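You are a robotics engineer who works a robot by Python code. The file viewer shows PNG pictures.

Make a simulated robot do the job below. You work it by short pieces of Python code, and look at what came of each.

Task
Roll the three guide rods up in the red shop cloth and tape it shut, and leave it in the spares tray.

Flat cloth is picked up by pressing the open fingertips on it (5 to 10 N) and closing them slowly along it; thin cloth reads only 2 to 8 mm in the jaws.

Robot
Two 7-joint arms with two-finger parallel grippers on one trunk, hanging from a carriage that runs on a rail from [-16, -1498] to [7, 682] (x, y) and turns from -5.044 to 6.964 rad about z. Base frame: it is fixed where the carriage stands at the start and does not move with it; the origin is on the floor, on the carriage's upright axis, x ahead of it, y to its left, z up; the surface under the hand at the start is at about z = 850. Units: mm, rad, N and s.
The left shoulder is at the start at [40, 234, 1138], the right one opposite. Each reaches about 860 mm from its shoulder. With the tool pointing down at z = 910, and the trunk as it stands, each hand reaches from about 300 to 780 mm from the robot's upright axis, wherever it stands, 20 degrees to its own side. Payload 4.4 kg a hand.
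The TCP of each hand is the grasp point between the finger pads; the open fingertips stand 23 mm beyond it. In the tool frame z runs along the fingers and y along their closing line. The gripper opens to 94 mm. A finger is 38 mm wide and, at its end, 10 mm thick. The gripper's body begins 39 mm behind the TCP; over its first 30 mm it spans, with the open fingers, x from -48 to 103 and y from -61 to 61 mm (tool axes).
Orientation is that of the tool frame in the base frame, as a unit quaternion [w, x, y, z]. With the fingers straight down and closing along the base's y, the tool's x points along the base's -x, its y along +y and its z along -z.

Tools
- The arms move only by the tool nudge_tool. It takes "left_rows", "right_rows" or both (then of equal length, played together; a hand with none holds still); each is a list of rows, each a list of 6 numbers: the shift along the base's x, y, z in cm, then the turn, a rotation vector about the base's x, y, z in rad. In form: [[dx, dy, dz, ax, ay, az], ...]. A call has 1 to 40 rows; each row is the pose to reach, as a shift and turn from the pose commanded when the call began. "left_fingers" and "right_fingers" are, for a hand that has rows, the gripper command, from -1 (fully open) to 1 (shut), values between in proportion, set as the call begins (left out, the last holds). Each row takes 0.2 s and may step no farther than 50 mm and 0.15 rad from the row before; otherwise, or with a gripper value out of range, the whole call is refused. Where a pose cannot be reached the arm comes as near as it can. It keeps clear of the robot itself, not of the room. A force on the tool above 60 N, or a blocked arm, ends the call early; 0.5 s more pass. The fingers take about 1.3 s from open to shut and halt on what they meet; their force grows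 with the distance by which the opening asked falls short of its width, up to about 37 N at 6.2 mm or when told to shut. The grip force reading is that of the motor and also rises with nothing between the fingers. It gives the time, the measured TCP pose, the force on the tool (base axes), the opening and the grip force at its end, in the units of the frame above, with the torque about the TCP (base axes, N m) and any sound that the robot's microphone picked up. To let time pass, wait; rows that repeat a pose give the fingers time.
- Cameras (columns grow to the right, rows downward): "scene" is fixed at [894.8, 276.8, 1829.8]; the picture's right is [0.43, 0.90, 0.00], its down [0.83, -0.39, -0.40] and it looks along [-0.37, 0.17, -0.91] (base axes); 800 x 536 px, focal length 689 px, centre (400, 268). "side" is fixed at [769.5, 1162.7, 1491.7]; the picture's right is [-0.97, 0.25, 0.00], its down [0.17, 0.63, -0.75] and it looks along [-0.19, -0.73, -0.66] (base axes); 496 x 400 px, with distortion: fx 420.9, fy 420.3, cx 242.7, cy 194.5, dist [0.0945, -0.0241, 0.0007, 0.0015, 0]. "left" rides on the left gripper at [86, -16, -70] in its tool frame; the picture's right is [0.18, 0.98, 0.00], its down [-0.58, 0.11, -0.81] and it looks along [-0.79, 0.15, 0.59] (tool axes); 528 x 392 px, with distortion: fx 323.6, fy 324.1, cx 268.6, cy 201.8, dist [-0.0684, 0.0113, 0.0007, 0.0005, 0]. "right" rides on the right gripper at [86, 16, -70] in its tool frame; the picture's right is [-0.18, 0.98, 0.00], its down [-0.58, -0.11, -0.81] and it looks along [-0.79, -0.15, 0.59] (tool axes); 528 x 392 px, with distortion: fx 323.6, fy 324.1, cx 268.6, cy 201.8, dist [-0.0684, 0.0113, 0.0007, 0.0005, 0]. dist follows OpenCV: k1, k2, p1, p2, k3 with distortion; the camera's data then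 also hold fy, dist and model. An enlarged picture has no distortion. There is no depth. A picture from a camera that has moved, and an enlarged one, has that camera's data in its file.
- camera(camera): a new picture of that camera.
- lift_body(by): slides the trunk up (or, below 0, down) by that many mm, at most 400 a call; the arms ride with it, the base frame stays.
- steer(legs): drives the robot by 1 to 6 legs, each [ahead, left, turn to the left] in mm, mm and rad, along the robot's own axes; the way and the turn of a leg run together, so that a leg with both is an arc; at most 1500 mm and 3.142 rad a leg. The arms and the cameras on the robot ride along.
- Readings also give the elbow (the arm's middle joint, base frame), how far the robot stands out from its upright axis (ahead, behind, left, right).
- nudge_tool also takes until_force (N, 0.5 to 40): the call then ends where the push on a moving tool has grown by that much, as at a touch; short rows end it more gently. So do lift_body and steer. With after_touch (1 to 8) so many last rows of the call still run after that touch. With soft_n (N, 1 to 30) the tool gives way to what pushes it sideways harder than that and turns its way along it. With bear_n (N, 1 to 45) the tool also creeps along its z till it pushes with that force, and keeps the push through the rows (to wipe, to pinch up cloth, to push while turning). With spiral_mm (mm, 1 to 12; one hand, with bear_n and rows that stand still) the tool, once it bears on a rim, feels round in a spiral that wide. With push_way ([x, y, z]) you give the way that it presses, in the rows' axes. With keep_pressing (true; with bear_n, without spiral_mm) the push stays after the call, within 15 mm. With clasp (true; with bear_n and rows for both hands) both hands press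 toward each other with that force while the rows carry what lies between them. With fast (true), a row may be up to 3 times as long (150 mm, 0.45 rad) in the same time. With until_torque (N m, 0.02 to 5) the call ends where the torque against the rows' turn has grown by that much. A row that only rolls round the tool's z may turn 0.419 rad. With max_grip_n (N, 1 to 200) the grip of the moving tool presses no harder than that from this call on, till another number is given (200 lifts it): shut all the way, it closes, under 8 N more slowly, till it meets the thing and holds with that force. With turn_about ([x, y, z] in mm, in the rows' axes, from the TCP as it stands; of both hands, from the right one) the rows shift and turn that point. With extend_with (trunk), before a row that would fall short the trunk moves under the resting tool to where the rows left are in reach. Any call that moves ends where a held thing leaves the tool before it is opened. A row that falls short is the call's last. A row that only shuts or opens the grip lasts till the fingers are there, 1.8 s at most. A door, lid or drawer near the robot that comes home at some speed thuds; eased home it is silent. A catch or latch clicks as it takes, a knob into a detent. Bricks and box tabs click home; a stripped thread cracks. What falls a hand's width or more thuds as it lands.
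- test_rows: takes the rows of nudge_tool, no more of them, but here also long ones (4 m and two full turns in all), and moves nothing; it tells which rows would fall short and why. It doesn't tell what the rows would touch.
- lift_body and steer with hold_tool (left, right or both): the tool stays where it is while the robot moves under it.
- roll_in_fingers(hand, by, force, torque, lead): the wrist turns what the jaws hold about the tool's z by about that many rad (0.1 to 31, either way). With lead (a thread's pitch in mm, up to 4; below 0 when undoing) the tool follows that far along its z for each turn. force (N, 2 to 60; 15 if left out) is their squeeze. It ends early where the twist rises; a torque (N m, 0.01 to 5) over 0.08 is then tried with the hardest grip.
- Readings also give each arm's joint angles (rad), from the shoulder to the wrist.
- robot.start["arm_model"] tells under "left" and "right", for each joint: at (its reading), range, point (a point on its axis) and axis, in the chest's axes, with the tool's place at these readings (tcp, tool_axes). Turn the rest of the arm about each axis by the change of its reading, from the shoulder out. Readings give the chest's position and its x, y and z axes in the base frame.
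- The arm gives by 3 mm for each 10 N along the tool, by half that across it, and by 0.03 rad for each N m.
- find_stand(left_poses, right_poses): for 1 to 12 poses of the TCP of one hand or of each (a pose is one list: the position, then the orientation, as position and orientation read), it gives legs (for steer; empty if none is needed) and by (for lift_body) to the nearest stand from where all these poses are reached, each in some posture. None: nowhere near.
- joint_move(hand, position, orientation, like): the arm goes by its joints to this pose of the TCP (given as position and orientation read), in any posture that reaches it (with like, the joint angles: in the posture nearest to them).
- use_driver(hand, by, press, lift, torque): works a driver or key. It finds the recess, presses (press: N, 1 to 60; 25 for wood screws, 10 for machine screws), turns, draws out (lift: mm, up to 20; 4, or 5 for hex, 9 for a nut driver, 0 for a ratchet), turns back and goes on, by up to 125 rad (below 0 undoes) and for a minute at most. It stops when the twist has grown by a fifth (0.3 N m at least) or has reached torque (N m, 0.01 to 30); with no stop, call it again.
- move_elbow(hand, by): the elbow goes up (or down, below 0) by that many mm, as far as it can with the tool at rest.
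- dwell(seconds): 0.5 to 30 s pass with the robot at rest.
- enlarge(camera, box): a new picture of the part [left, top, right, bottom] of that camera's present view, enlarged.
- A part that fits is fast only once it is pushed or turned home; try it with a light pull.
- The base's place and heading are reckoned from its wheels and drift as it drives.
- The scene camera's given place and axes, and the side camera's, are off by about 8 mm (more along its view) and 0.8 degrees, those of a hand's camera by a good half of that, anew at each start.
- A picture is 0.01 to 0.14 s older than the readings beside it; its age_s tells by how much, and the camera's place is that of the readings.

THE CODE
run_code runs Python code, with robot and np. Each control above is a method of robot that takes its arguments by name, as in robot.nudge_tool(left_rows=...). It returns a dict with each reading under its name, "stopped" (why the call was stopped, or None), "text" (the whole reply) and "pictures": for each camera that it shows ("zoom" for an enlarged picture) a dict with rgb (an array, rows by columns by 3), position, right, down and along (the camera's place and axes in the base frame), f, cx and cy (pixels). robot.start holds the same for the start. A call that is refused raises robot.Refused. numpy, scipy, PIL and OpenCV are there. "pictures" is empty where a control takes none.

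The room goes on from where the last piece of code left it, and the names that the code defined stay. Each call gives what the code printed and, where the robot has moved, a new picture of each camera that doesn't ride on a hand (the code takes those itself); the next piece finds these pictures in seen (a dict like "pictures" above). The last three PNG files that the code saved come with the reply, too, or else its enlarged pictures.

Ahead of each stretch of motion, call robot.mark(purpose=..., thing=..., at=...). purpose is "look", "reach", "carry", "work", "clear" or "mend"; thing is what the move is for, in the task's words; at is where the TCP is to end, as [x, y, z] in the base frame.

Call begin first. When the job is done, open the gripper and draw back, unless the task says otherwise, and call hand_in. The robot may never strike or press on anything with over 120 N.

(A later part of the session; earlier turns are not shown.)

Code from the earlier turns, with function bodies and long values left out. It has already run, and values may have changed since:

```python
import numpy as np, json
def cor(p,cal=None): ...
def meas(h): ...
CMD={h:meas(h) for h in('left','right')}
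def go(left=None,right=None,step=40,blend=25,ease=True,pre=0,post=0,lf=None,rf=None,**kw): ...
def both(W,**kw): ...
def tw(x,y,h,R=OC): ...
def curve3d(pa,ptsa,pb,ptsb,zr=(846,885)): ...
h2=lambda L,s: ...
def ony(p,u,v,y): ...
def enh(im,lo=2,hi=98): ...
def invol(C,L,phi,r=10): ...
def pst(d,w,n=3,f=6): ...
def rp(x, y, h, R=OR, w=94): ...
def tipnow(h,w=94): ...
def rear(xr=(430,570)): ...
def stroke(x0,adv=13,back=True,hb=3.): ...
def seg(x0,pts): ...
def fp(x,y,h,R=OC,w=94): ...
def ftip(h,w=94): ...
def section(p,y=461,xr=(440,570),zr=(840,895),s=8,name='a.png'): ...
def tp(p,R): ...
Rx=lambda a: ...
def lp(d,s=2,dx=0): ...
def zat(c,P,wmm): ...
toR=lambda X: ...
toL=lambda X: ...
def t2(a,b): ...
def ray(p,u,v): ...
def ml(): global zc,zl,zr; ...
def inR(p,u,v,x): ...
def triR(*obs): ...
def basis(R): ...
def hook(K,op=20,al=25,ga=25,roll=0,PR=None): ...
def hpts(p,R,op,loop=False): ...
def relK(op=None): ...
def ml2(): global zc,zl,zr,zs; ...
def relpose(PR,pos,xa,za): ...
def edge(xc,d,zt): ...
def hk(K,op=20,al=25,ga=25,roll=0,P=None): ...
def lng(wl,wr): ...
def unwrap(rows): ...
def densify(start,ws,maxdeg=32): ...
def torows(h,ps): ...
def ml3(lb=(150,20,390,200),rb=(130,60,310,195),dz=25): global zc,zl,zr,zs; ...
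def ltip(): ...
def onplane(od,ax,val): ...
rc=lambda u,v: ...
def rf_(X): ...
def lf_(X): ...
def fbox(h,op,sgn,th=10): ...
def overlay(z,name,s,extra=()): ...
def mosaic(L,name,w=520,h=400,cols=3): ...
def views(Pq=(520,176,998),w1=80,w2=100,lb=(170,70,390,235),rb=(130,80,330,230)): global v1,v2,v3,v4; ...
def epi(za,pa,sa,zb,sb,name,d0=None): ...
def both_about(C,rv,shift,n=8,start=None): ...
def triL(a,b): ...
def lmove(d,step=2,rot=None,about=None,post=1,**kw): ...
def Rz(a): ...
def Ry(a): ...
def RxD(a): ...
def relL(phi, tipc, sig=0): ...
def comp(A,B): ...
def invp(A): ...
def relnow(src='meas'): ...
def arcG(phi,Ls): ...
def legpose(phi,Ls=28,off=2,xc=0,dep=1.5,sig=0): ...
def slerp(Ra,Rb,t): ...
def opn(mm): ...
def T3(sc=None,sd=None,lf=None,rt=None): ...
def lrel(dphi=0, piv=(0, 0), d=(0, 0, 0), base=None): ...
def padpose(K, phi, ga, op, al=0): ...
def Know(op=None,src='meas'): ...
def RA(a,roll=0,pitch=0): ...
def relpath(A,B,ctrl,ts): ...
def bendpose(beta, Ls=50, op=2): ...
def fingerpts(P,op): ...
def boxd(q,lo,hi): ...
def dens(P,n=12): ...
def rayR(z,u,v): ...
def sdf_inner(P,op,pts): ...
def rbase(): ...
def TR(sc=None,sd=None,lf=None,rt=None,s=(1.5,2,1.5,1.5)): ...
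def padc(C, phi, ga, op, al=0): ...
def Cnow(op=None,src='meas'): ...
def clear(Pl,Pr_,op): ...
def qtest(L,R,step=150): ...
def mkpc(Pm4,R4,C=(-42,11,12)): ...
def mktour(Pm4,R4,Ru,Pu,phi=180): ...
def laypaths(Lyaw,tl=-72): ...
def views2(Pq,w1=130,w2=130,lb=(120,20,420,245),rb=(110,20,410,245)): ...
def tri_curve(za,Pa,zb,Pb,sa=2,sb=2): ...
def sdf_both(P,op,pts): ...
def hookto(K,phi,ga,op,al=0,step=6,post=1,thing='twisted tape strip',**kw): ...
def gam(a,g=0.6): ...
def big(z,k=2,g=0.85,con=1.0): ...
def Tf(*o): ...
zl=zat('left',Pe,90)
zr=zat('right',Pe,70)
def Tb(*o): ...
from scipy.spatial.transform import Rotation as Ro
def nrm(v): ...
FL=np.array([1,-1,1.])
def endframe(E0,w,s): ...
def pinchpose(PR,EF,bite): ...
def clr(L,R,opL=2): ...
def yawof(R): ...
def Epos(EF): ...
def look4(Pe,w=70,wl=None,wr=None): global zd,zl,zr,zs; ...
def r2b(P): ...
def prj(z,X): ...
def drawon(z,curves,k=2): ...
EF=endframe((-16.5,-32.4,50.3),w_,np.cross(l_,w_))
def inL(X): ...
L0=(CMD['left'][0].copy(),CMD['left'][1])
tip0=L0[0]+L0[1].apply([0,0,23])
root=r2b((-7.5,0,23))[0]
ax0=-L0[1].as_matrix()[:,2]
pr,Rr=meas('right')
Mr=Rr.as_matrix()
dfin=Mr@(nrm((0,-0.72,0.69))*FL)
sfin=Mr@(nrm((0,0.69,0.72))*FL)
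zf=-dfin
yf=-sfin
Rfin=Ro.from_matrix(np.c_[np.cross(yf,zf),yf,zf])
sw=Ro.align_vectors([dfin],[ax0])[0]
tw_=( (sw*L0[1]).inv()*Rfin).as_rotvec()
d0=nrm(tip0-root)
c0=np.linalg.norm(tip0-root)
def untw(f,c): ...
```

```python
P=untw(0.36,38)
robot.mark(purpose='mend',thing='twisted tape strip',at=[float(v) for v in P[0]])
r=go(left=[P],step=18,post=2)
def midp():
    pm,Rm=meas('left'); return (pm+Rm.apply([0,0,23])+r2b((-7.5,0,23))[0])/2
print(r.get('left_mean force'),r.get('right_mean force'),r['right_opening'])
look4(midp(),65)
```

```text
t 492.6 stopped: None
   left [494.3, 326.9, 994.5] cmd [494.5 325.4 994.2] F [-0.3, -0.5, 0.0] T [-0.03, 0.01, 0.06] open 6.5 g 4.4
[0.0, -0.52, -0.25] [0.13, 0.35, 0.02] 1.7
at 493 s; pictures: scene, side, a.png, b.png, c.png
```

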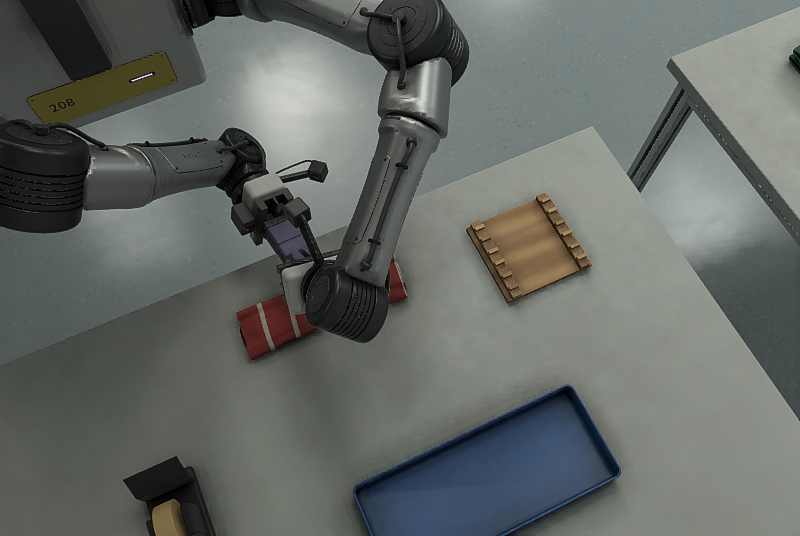

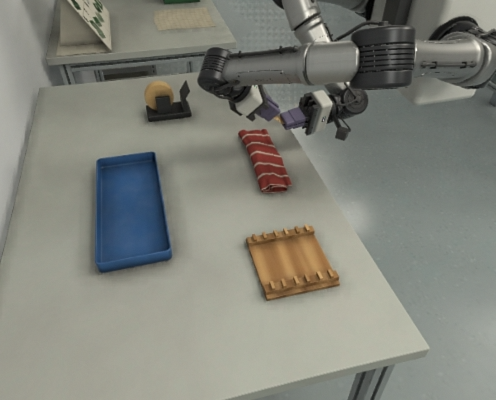

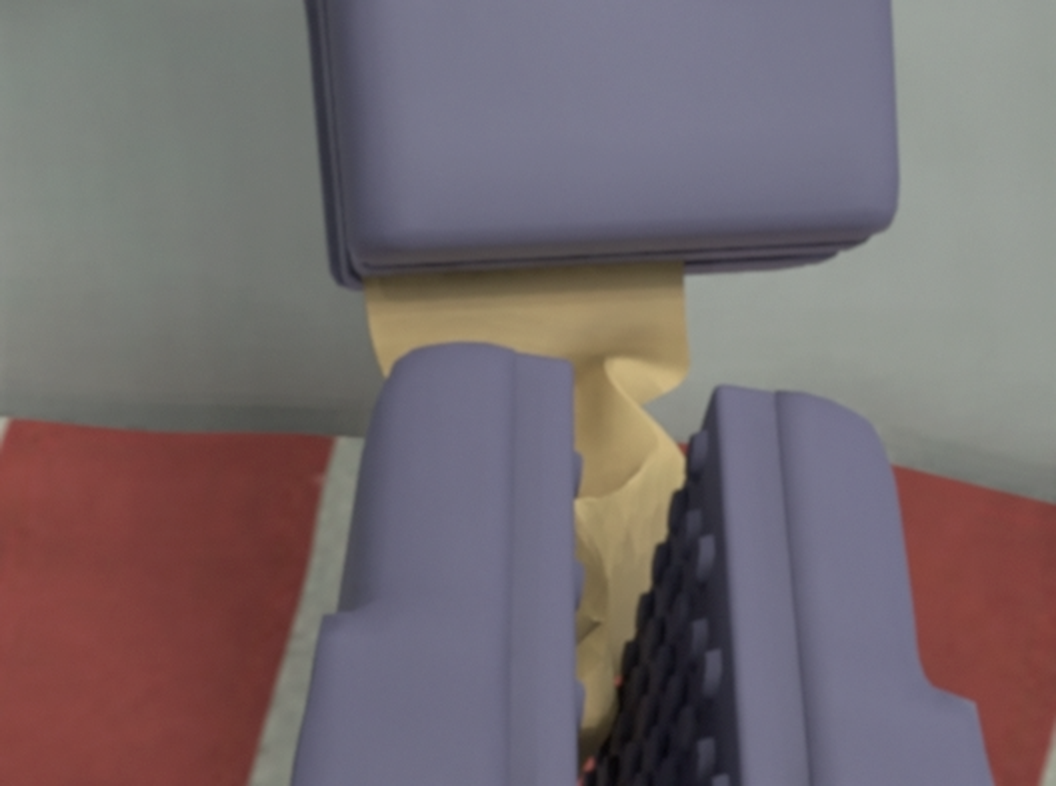

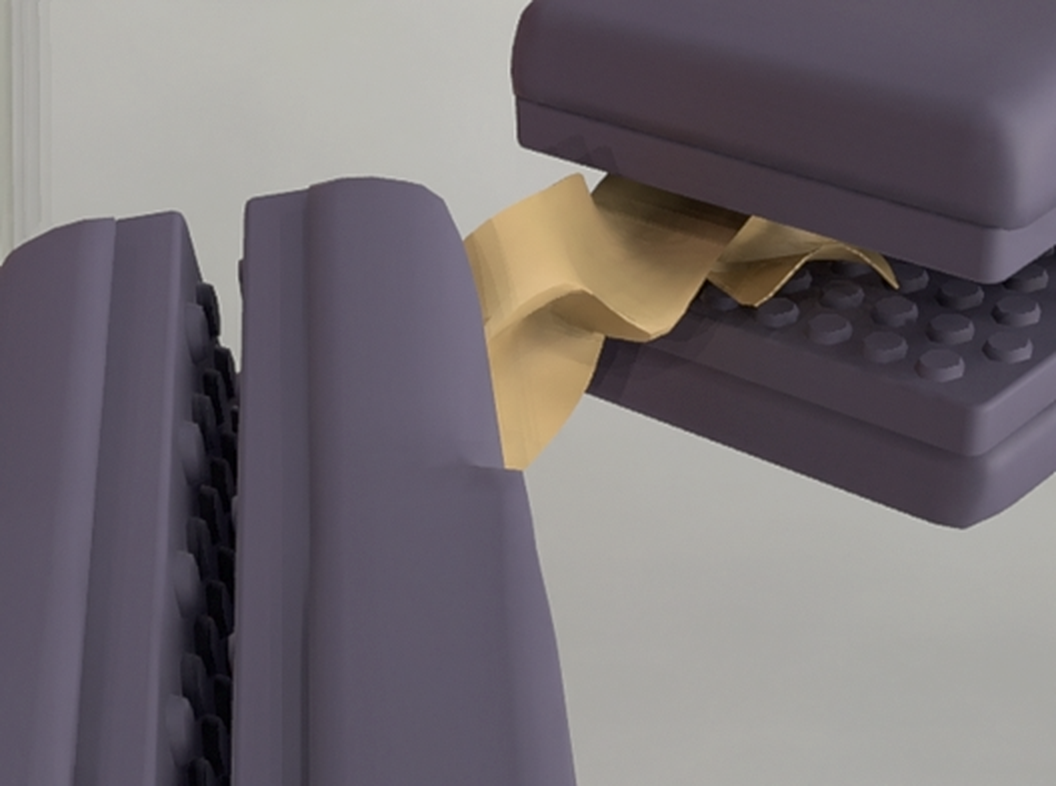

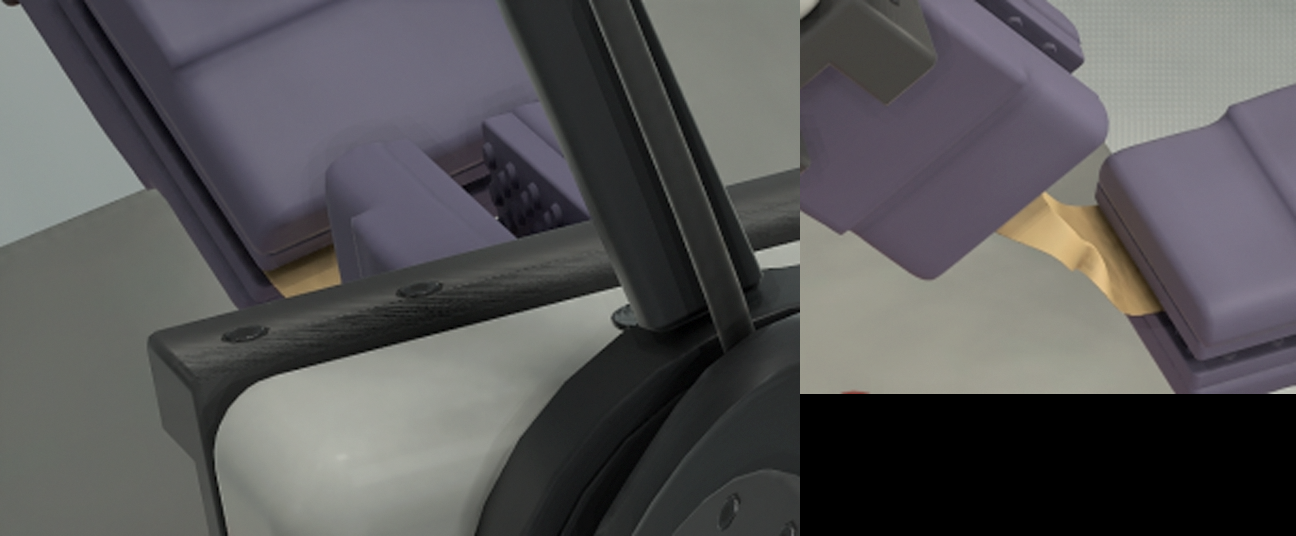

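```python
P=untw(0.62,41.5)
robot.mark(purpose='mend',thing='twisted tape strip',at=[float(v) for v in P[0]])
r=go(left=[P],step=16,post=2,max_grip_n=10,lf=0.6)
print(r.get('left_mean force'),r.get('right_mean force'),r['right_opening'])
look4(midp(),65)
```

```text
t 496.6 stopped: None
   left [494.9, 330.3, 994.6] cmd [497.1 329.8 995.6] F [-2.6, -2.2, -1.4] T [-0.03, 0.01, 0.01] open 2.7 g 7.5
[-2.48, -1.99, -1.14] [2.57, 2.06, 2.27] 1.8
at 497 s; pictures: scene, side, a.png, b.png, c.png
```

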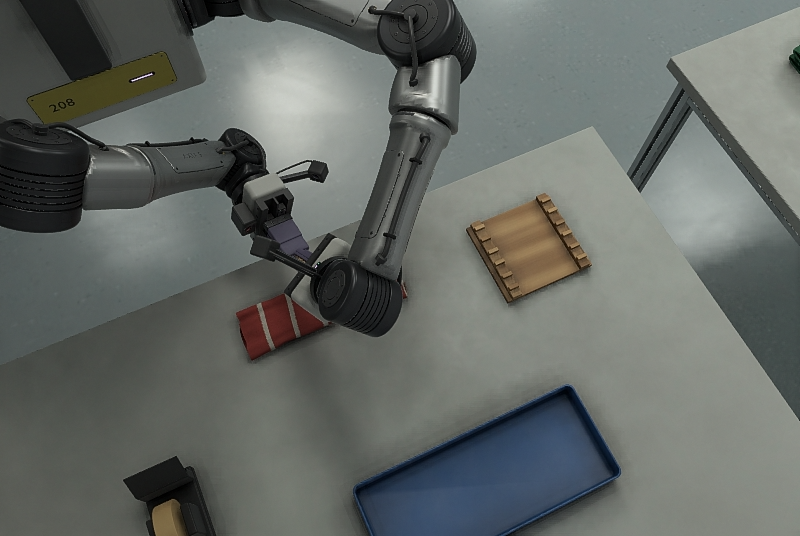

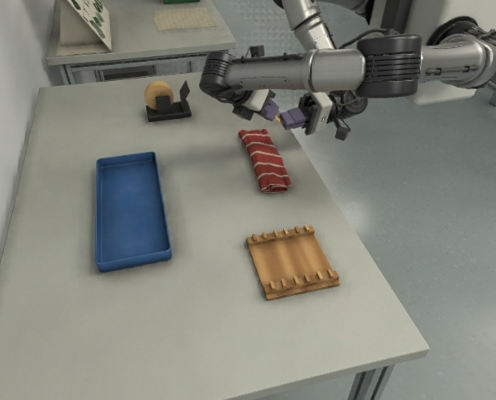

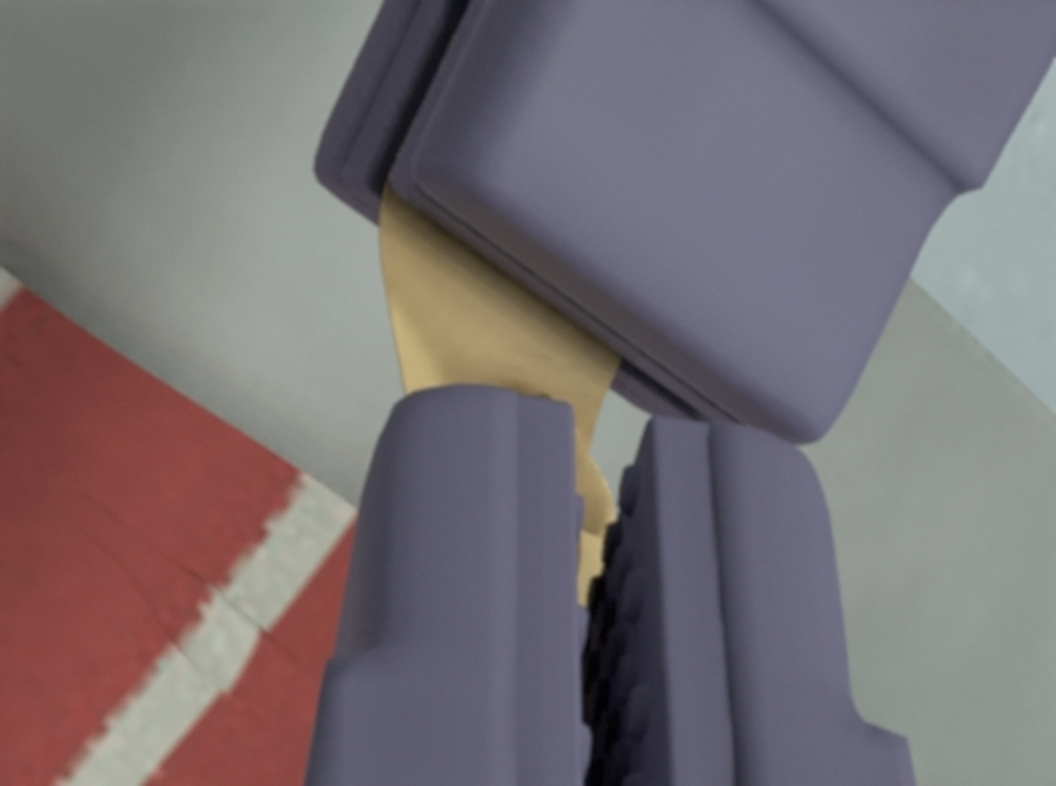

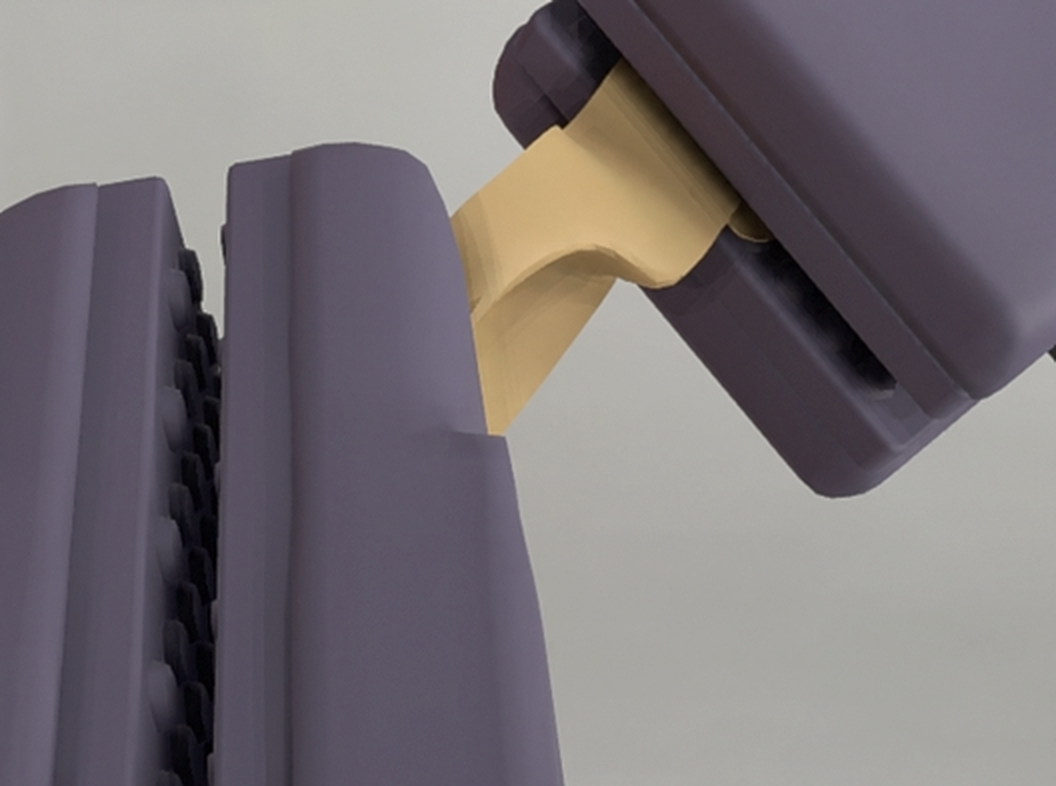

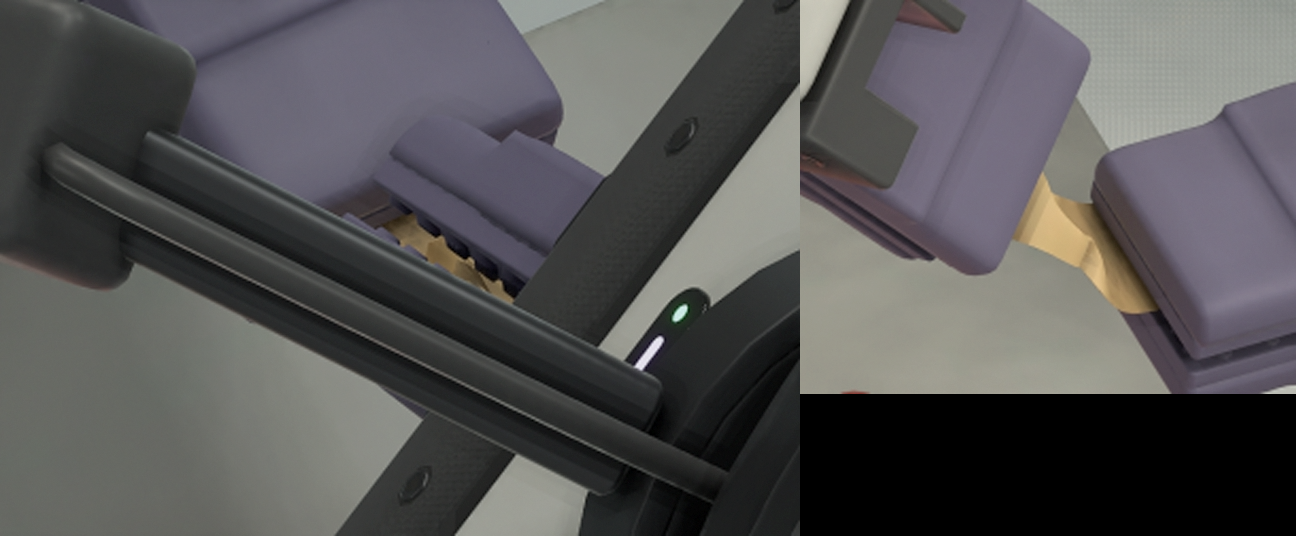

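```python
def onLtip(z,u,v,k=2,y=0):
    pm,Rm=meas('left'); o,d=ray(cor(z),u/k,v/k); o=Rm.inv().apply(o-pm); d=Rm.inv().apply(d)
    t=(23-o[2])/d[2]; return (o+t*d).round(1)
for q in [(620,60),(738,208),(768,240),(730,225)]: print(q,onLtip(zr,*q))
zd2=zat('side',midp(),50); big(zd2).save('a.png')
zr2=zat('right',midp()+np.array([3,0,5]),40); big(zr2,2,0.7).save('b.png')
print(rf_(meas('left')[0]+meas('left')[1].apply([0,0,23])))
```

```text
(620, 60) [-13.3   2.5  23. ]
(738, 208) [-1.2  2.  23. ]
(768, 240) [ 1.6  2.2 23. ]
(730, 225) [-0.9  0.5 23. ]
[ -8.4 -28.6  49.4]
at 497 s; pictures: a.png, b.png
```

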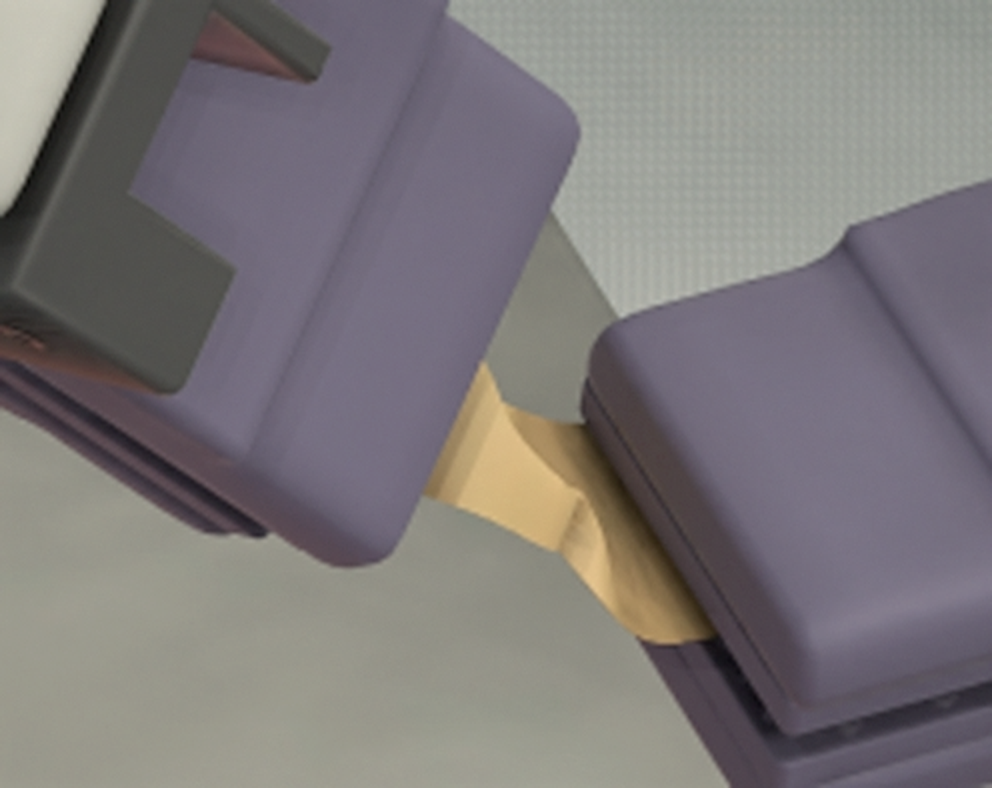

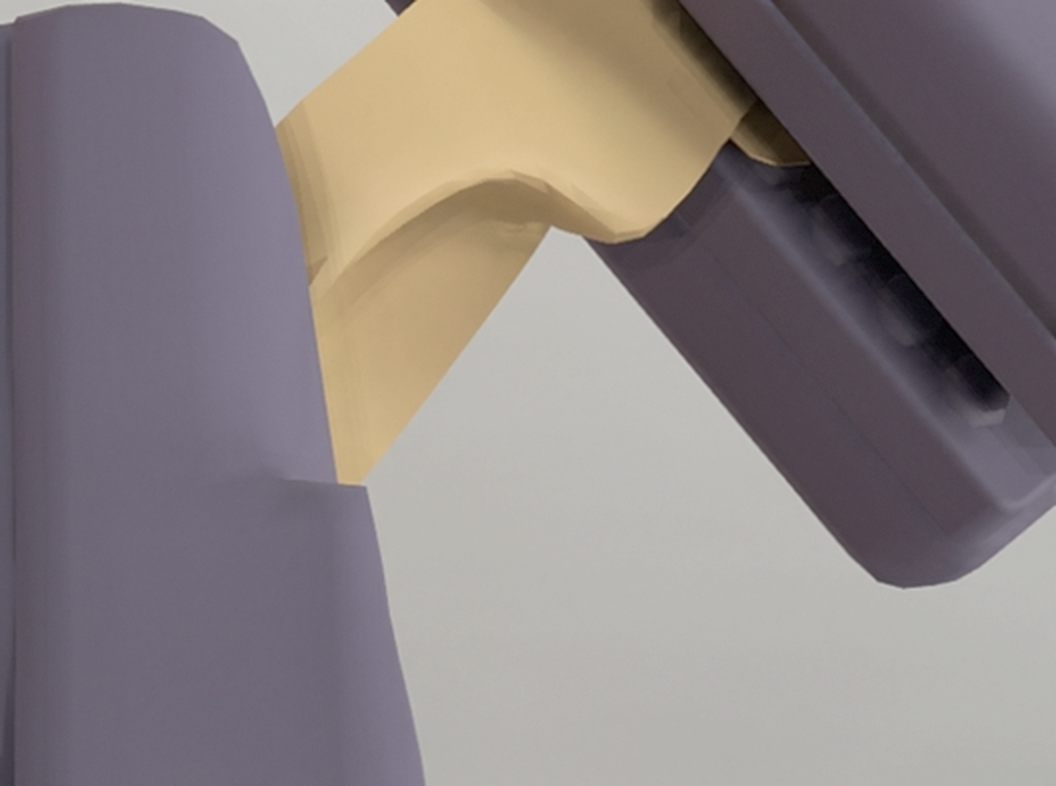

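```python
P=untw(1.05,42)
robot.mark(purpose='mend',thing='twisted tape strip',at=[float(v) for v in P[0]])
r=go(left=[untw(0.85,41.7),P],step=18,post=2)
print(r.get('left_mean force'),r.get('right_mean force'),r['right_opening'],r['left_joint angles'])
print(rf_(meas('left')[0]+meas('left')[1].apply([0,0,23])))
look4(midp(),65)
```

```text
t 501.6 stopped: None
   left [496.4, 335.2, 993.4] cmd [497.5 335.4 993.9] F [-1.7, -2.1, 0.3] T [0.01, 0.01, 0.06] open 1.5 g 7.8
[-1.43, -2.64, 0.01] [0.95, 1.99, 1.4] 1.8 [1.899, 0.581, -2.066, 1.45, 2.66, -1.688, 2.445]
[ -6.4 -28.8  51.9]
at 502 s; pictures: scene, side, a.png, b.png, c.png
```

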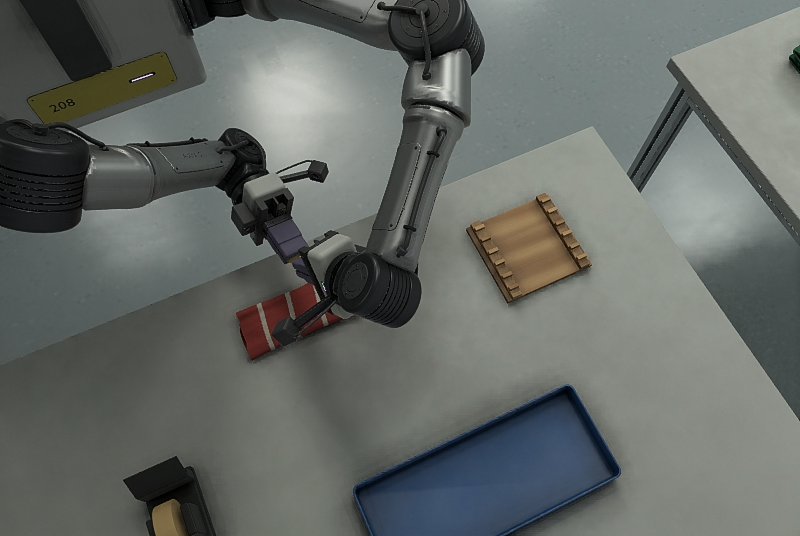

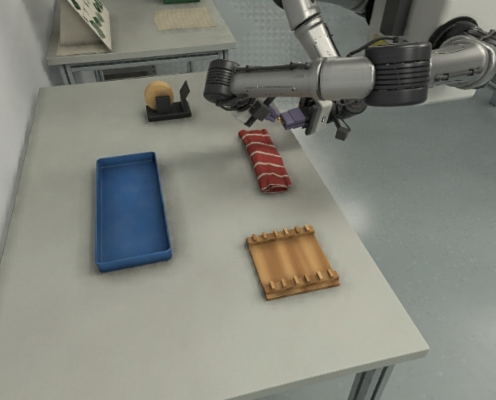

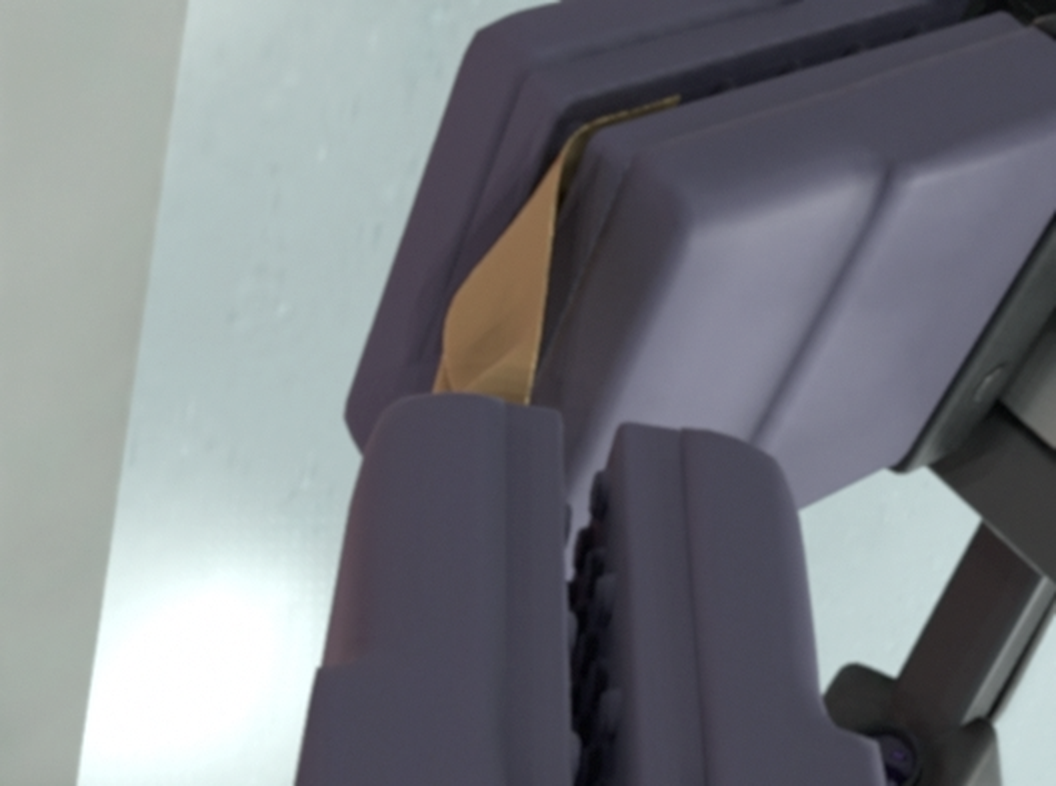

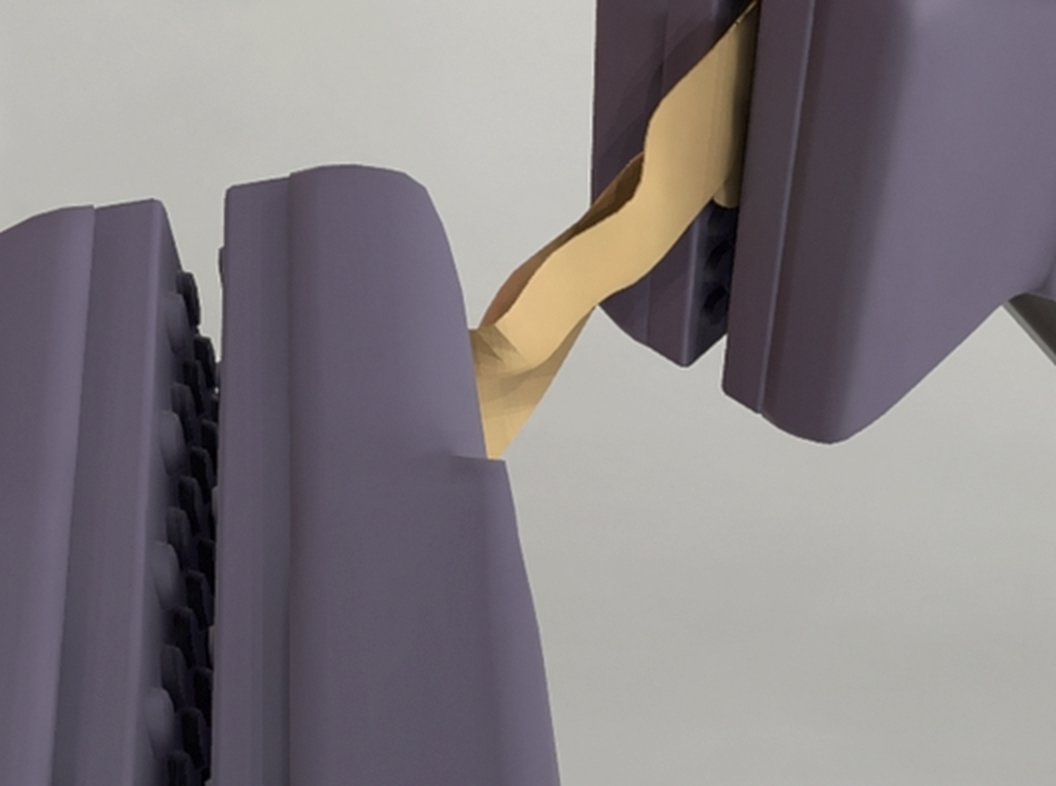

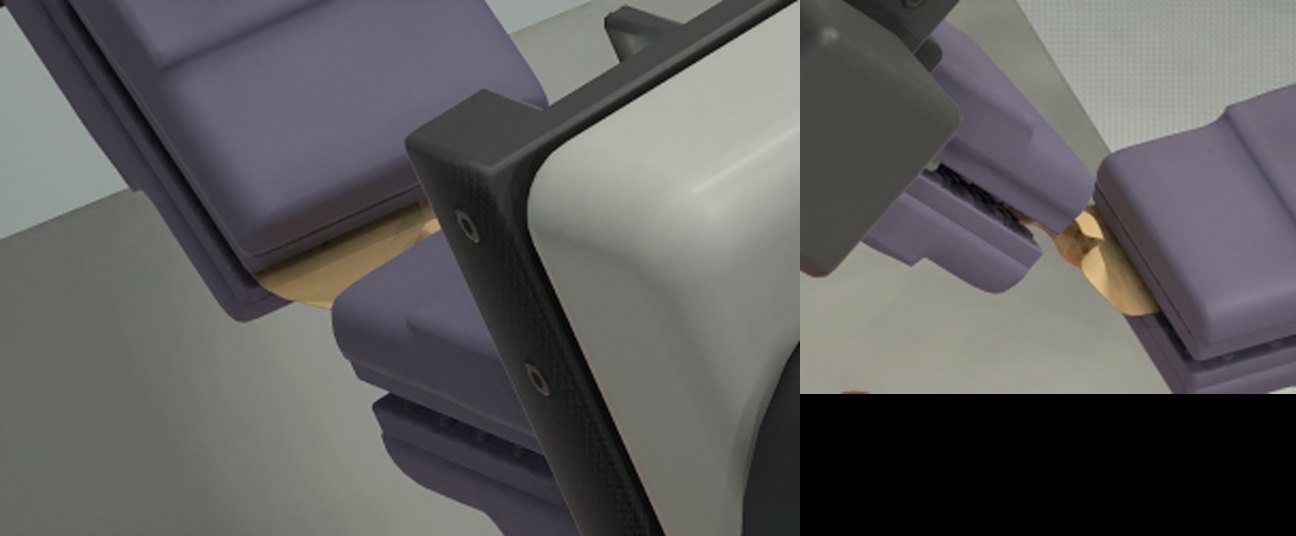

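```python
P=untw(1.05,40)
robot.mark(purpose='mend',thing='twisted tape strip',at=[float(v) for v in P[0]])
r=go(left=[P],step=16,post=3,lf=9)
print(r.get('left_mean force'),r.get('right_mean force'),r['right_opening'])
look4(midp()+np.array([3,0,3]),65)
```

```text
t 502.5 stopped: None
   left [496.1, 334.7, 993.0] cmd [496.1 334.8 992.6] F [0.2, 0.7, 1.0] T [0.01, -0.01, 0.01] open 9.6 g 0.1
[-0.34, -0.45, -0.21] [-0.03, -0.12, -0.18] 1.7
at 503 s; pictures: scene, side, a.png, b.png, c.png
```

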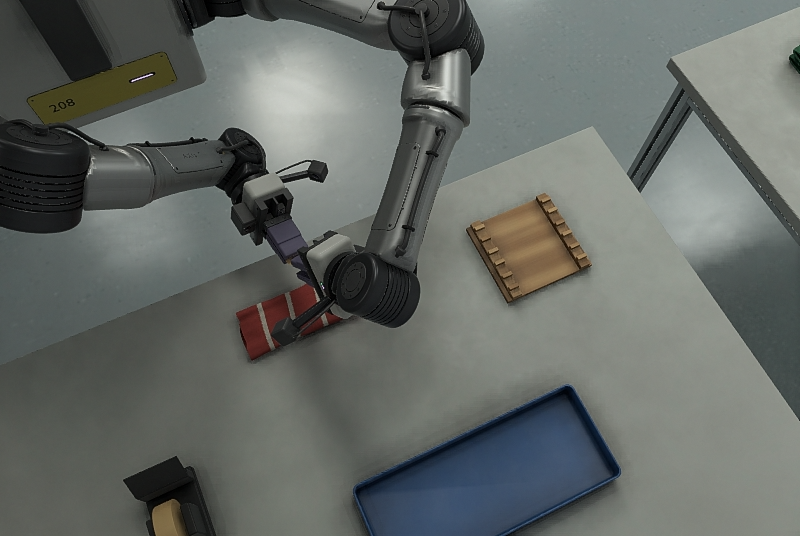

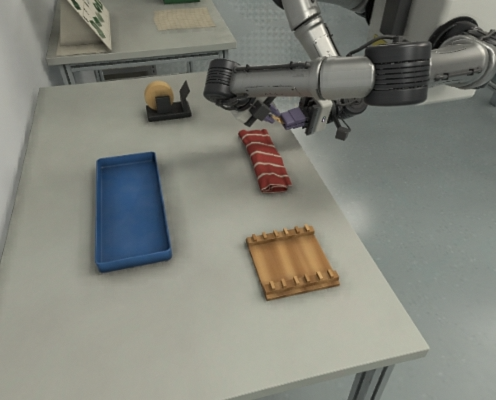

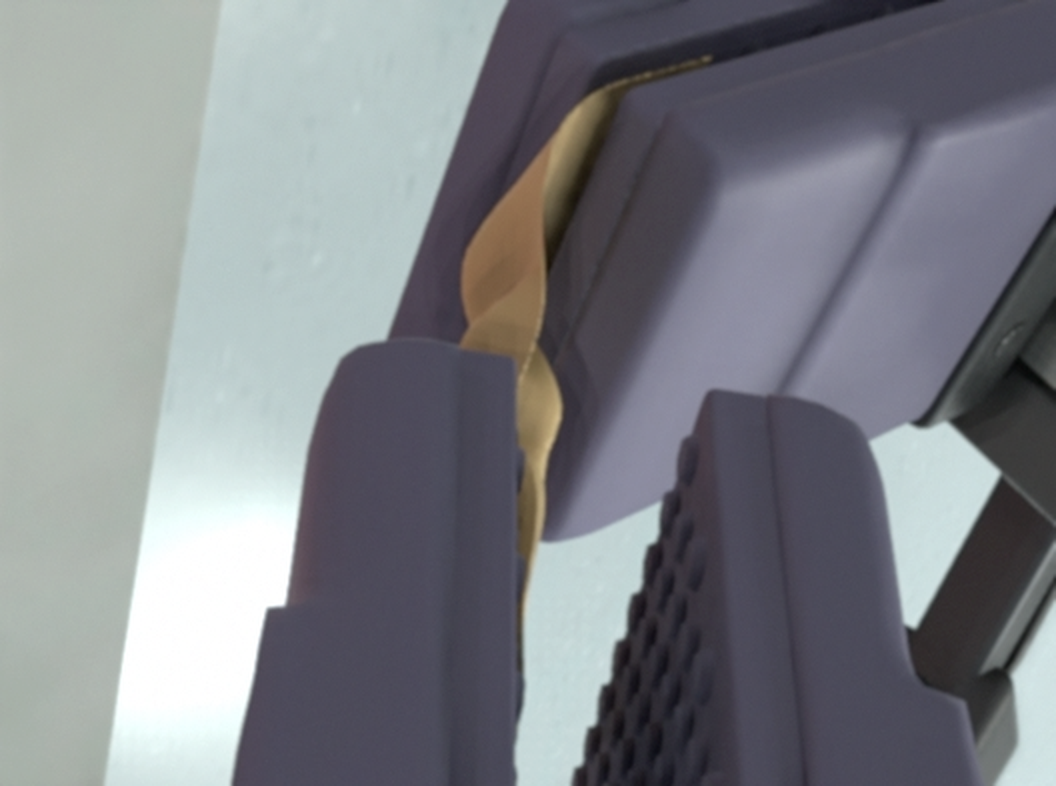

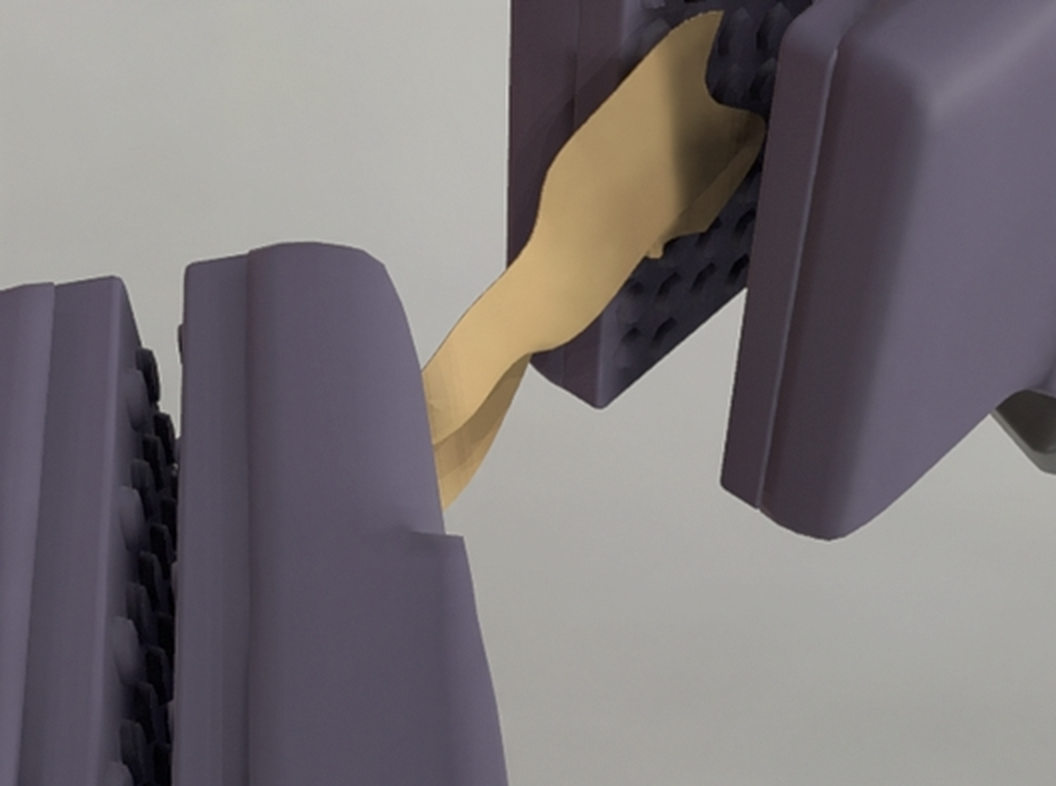

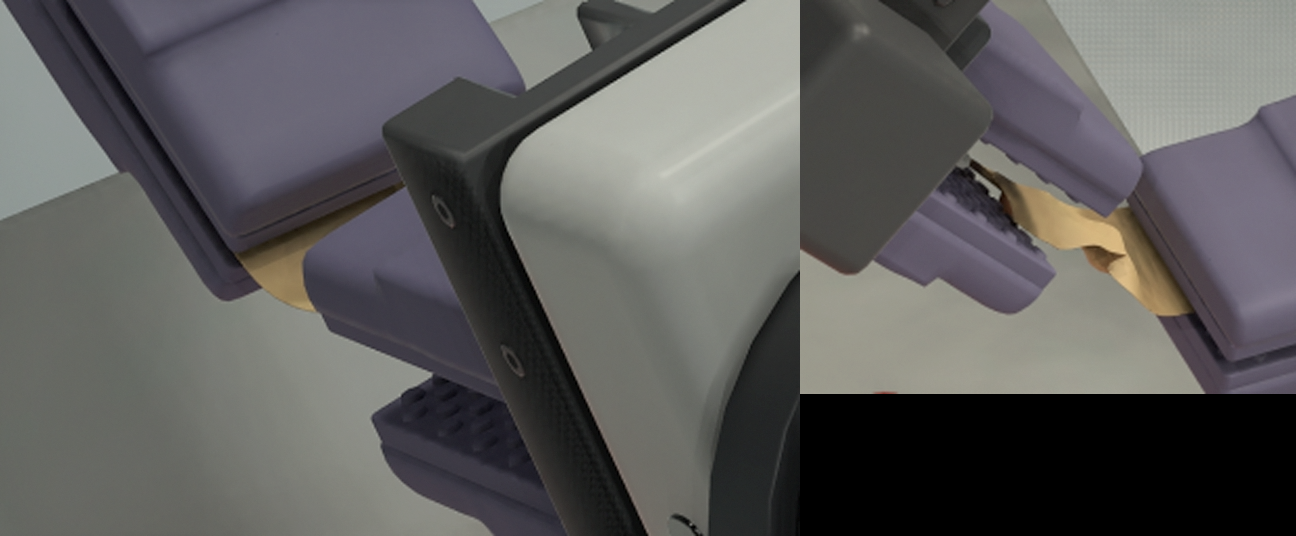

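```python
r=go(left=[CMD['left']],post=3,lf=40)
look4(midp()+np.array([4,0,5]),70)
```

```text
t 504.1 stopped: None
   left [496.1, 334.7, 992.9] cmd [496.1 334.8 992.6] F [-0.1, 0.0, -0.3] T [0.0, -0.02, -0.01] open 40.6 g 0.0
at 504 s; pictures: scene, side, a.png, b.png, c.png
```

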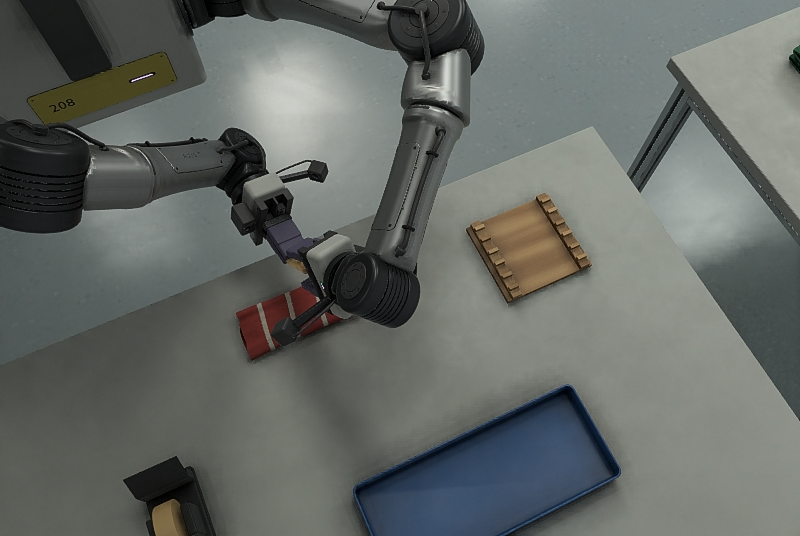

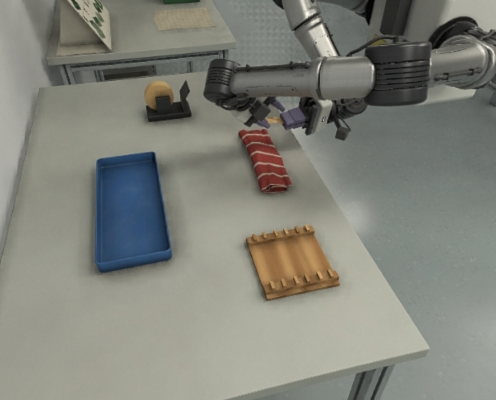

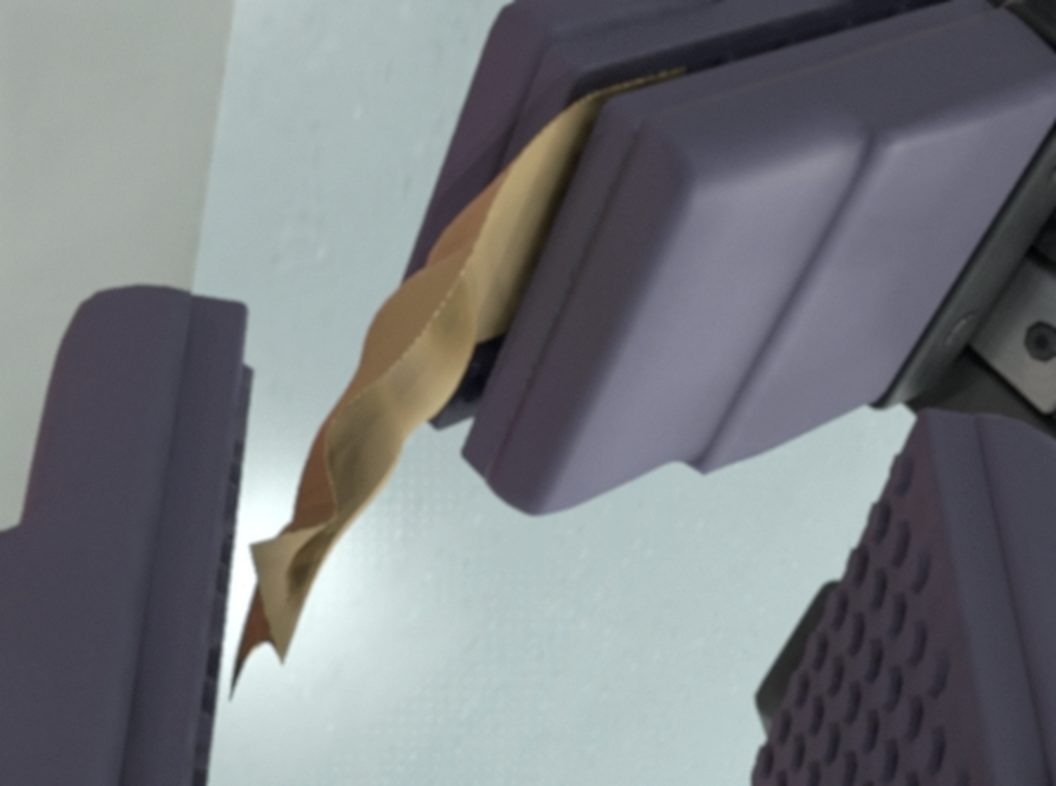

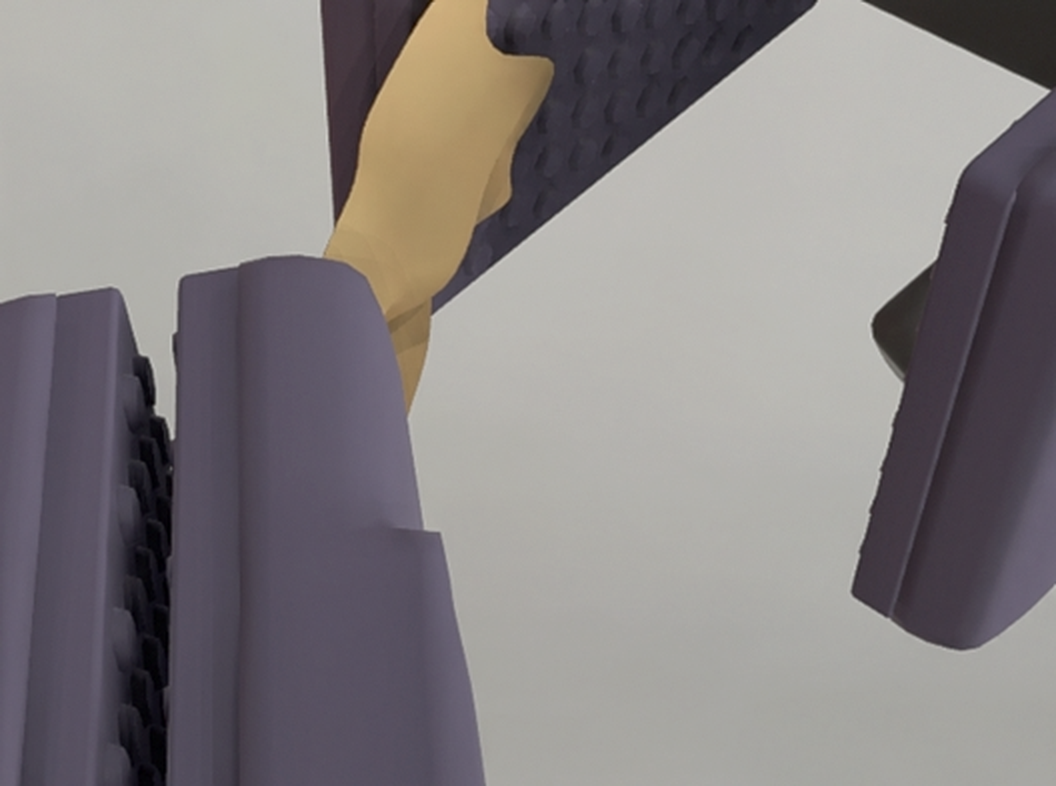

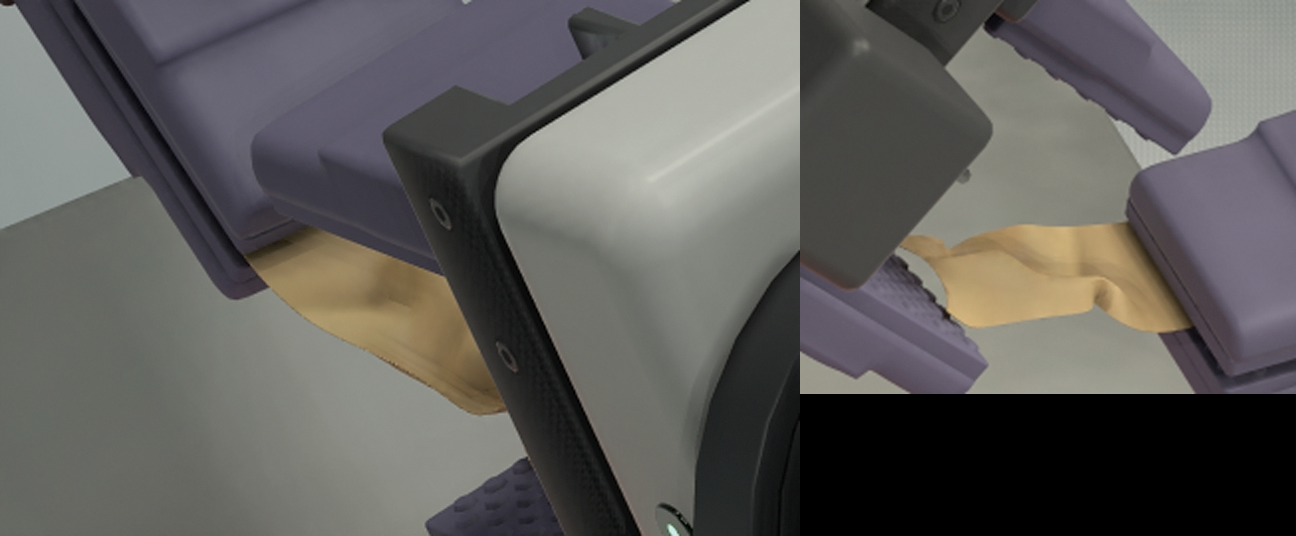

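```python
def onR(z,u,v,axis,val,k=2):
    pr,Rr=meas('right'); o,d=ray(cor(z),u/k,v/k); o=Rr.inv().apply(o-pr); d=Rr.inv().apply(d)
    t=(val-o[axis])/d[axis]; return ((o+t*d)*FL).round(1)
print('root end',onR(zl,685,68,0,-19),onR(zl,685,68,1,0),'exit',onR(zl,600,95,0,-19))
zr=zat('right',midp()+np.array([14,3,0]),70); zd=zat('side',midp()+np.array([8,0,-3]),70); zl=zat('left',midp()+np.array([8,0,-3]),70)
big(zr).save('a.png');big(zd).save('b.png');big(zl).save('c.png')
```

```text
root end [-19.   -2.7  11.3] [-16.2  -0.    6.6] exit [-19.   -3.   21.5]
at 504 s; pictures: a.png, b.png, c.png
```

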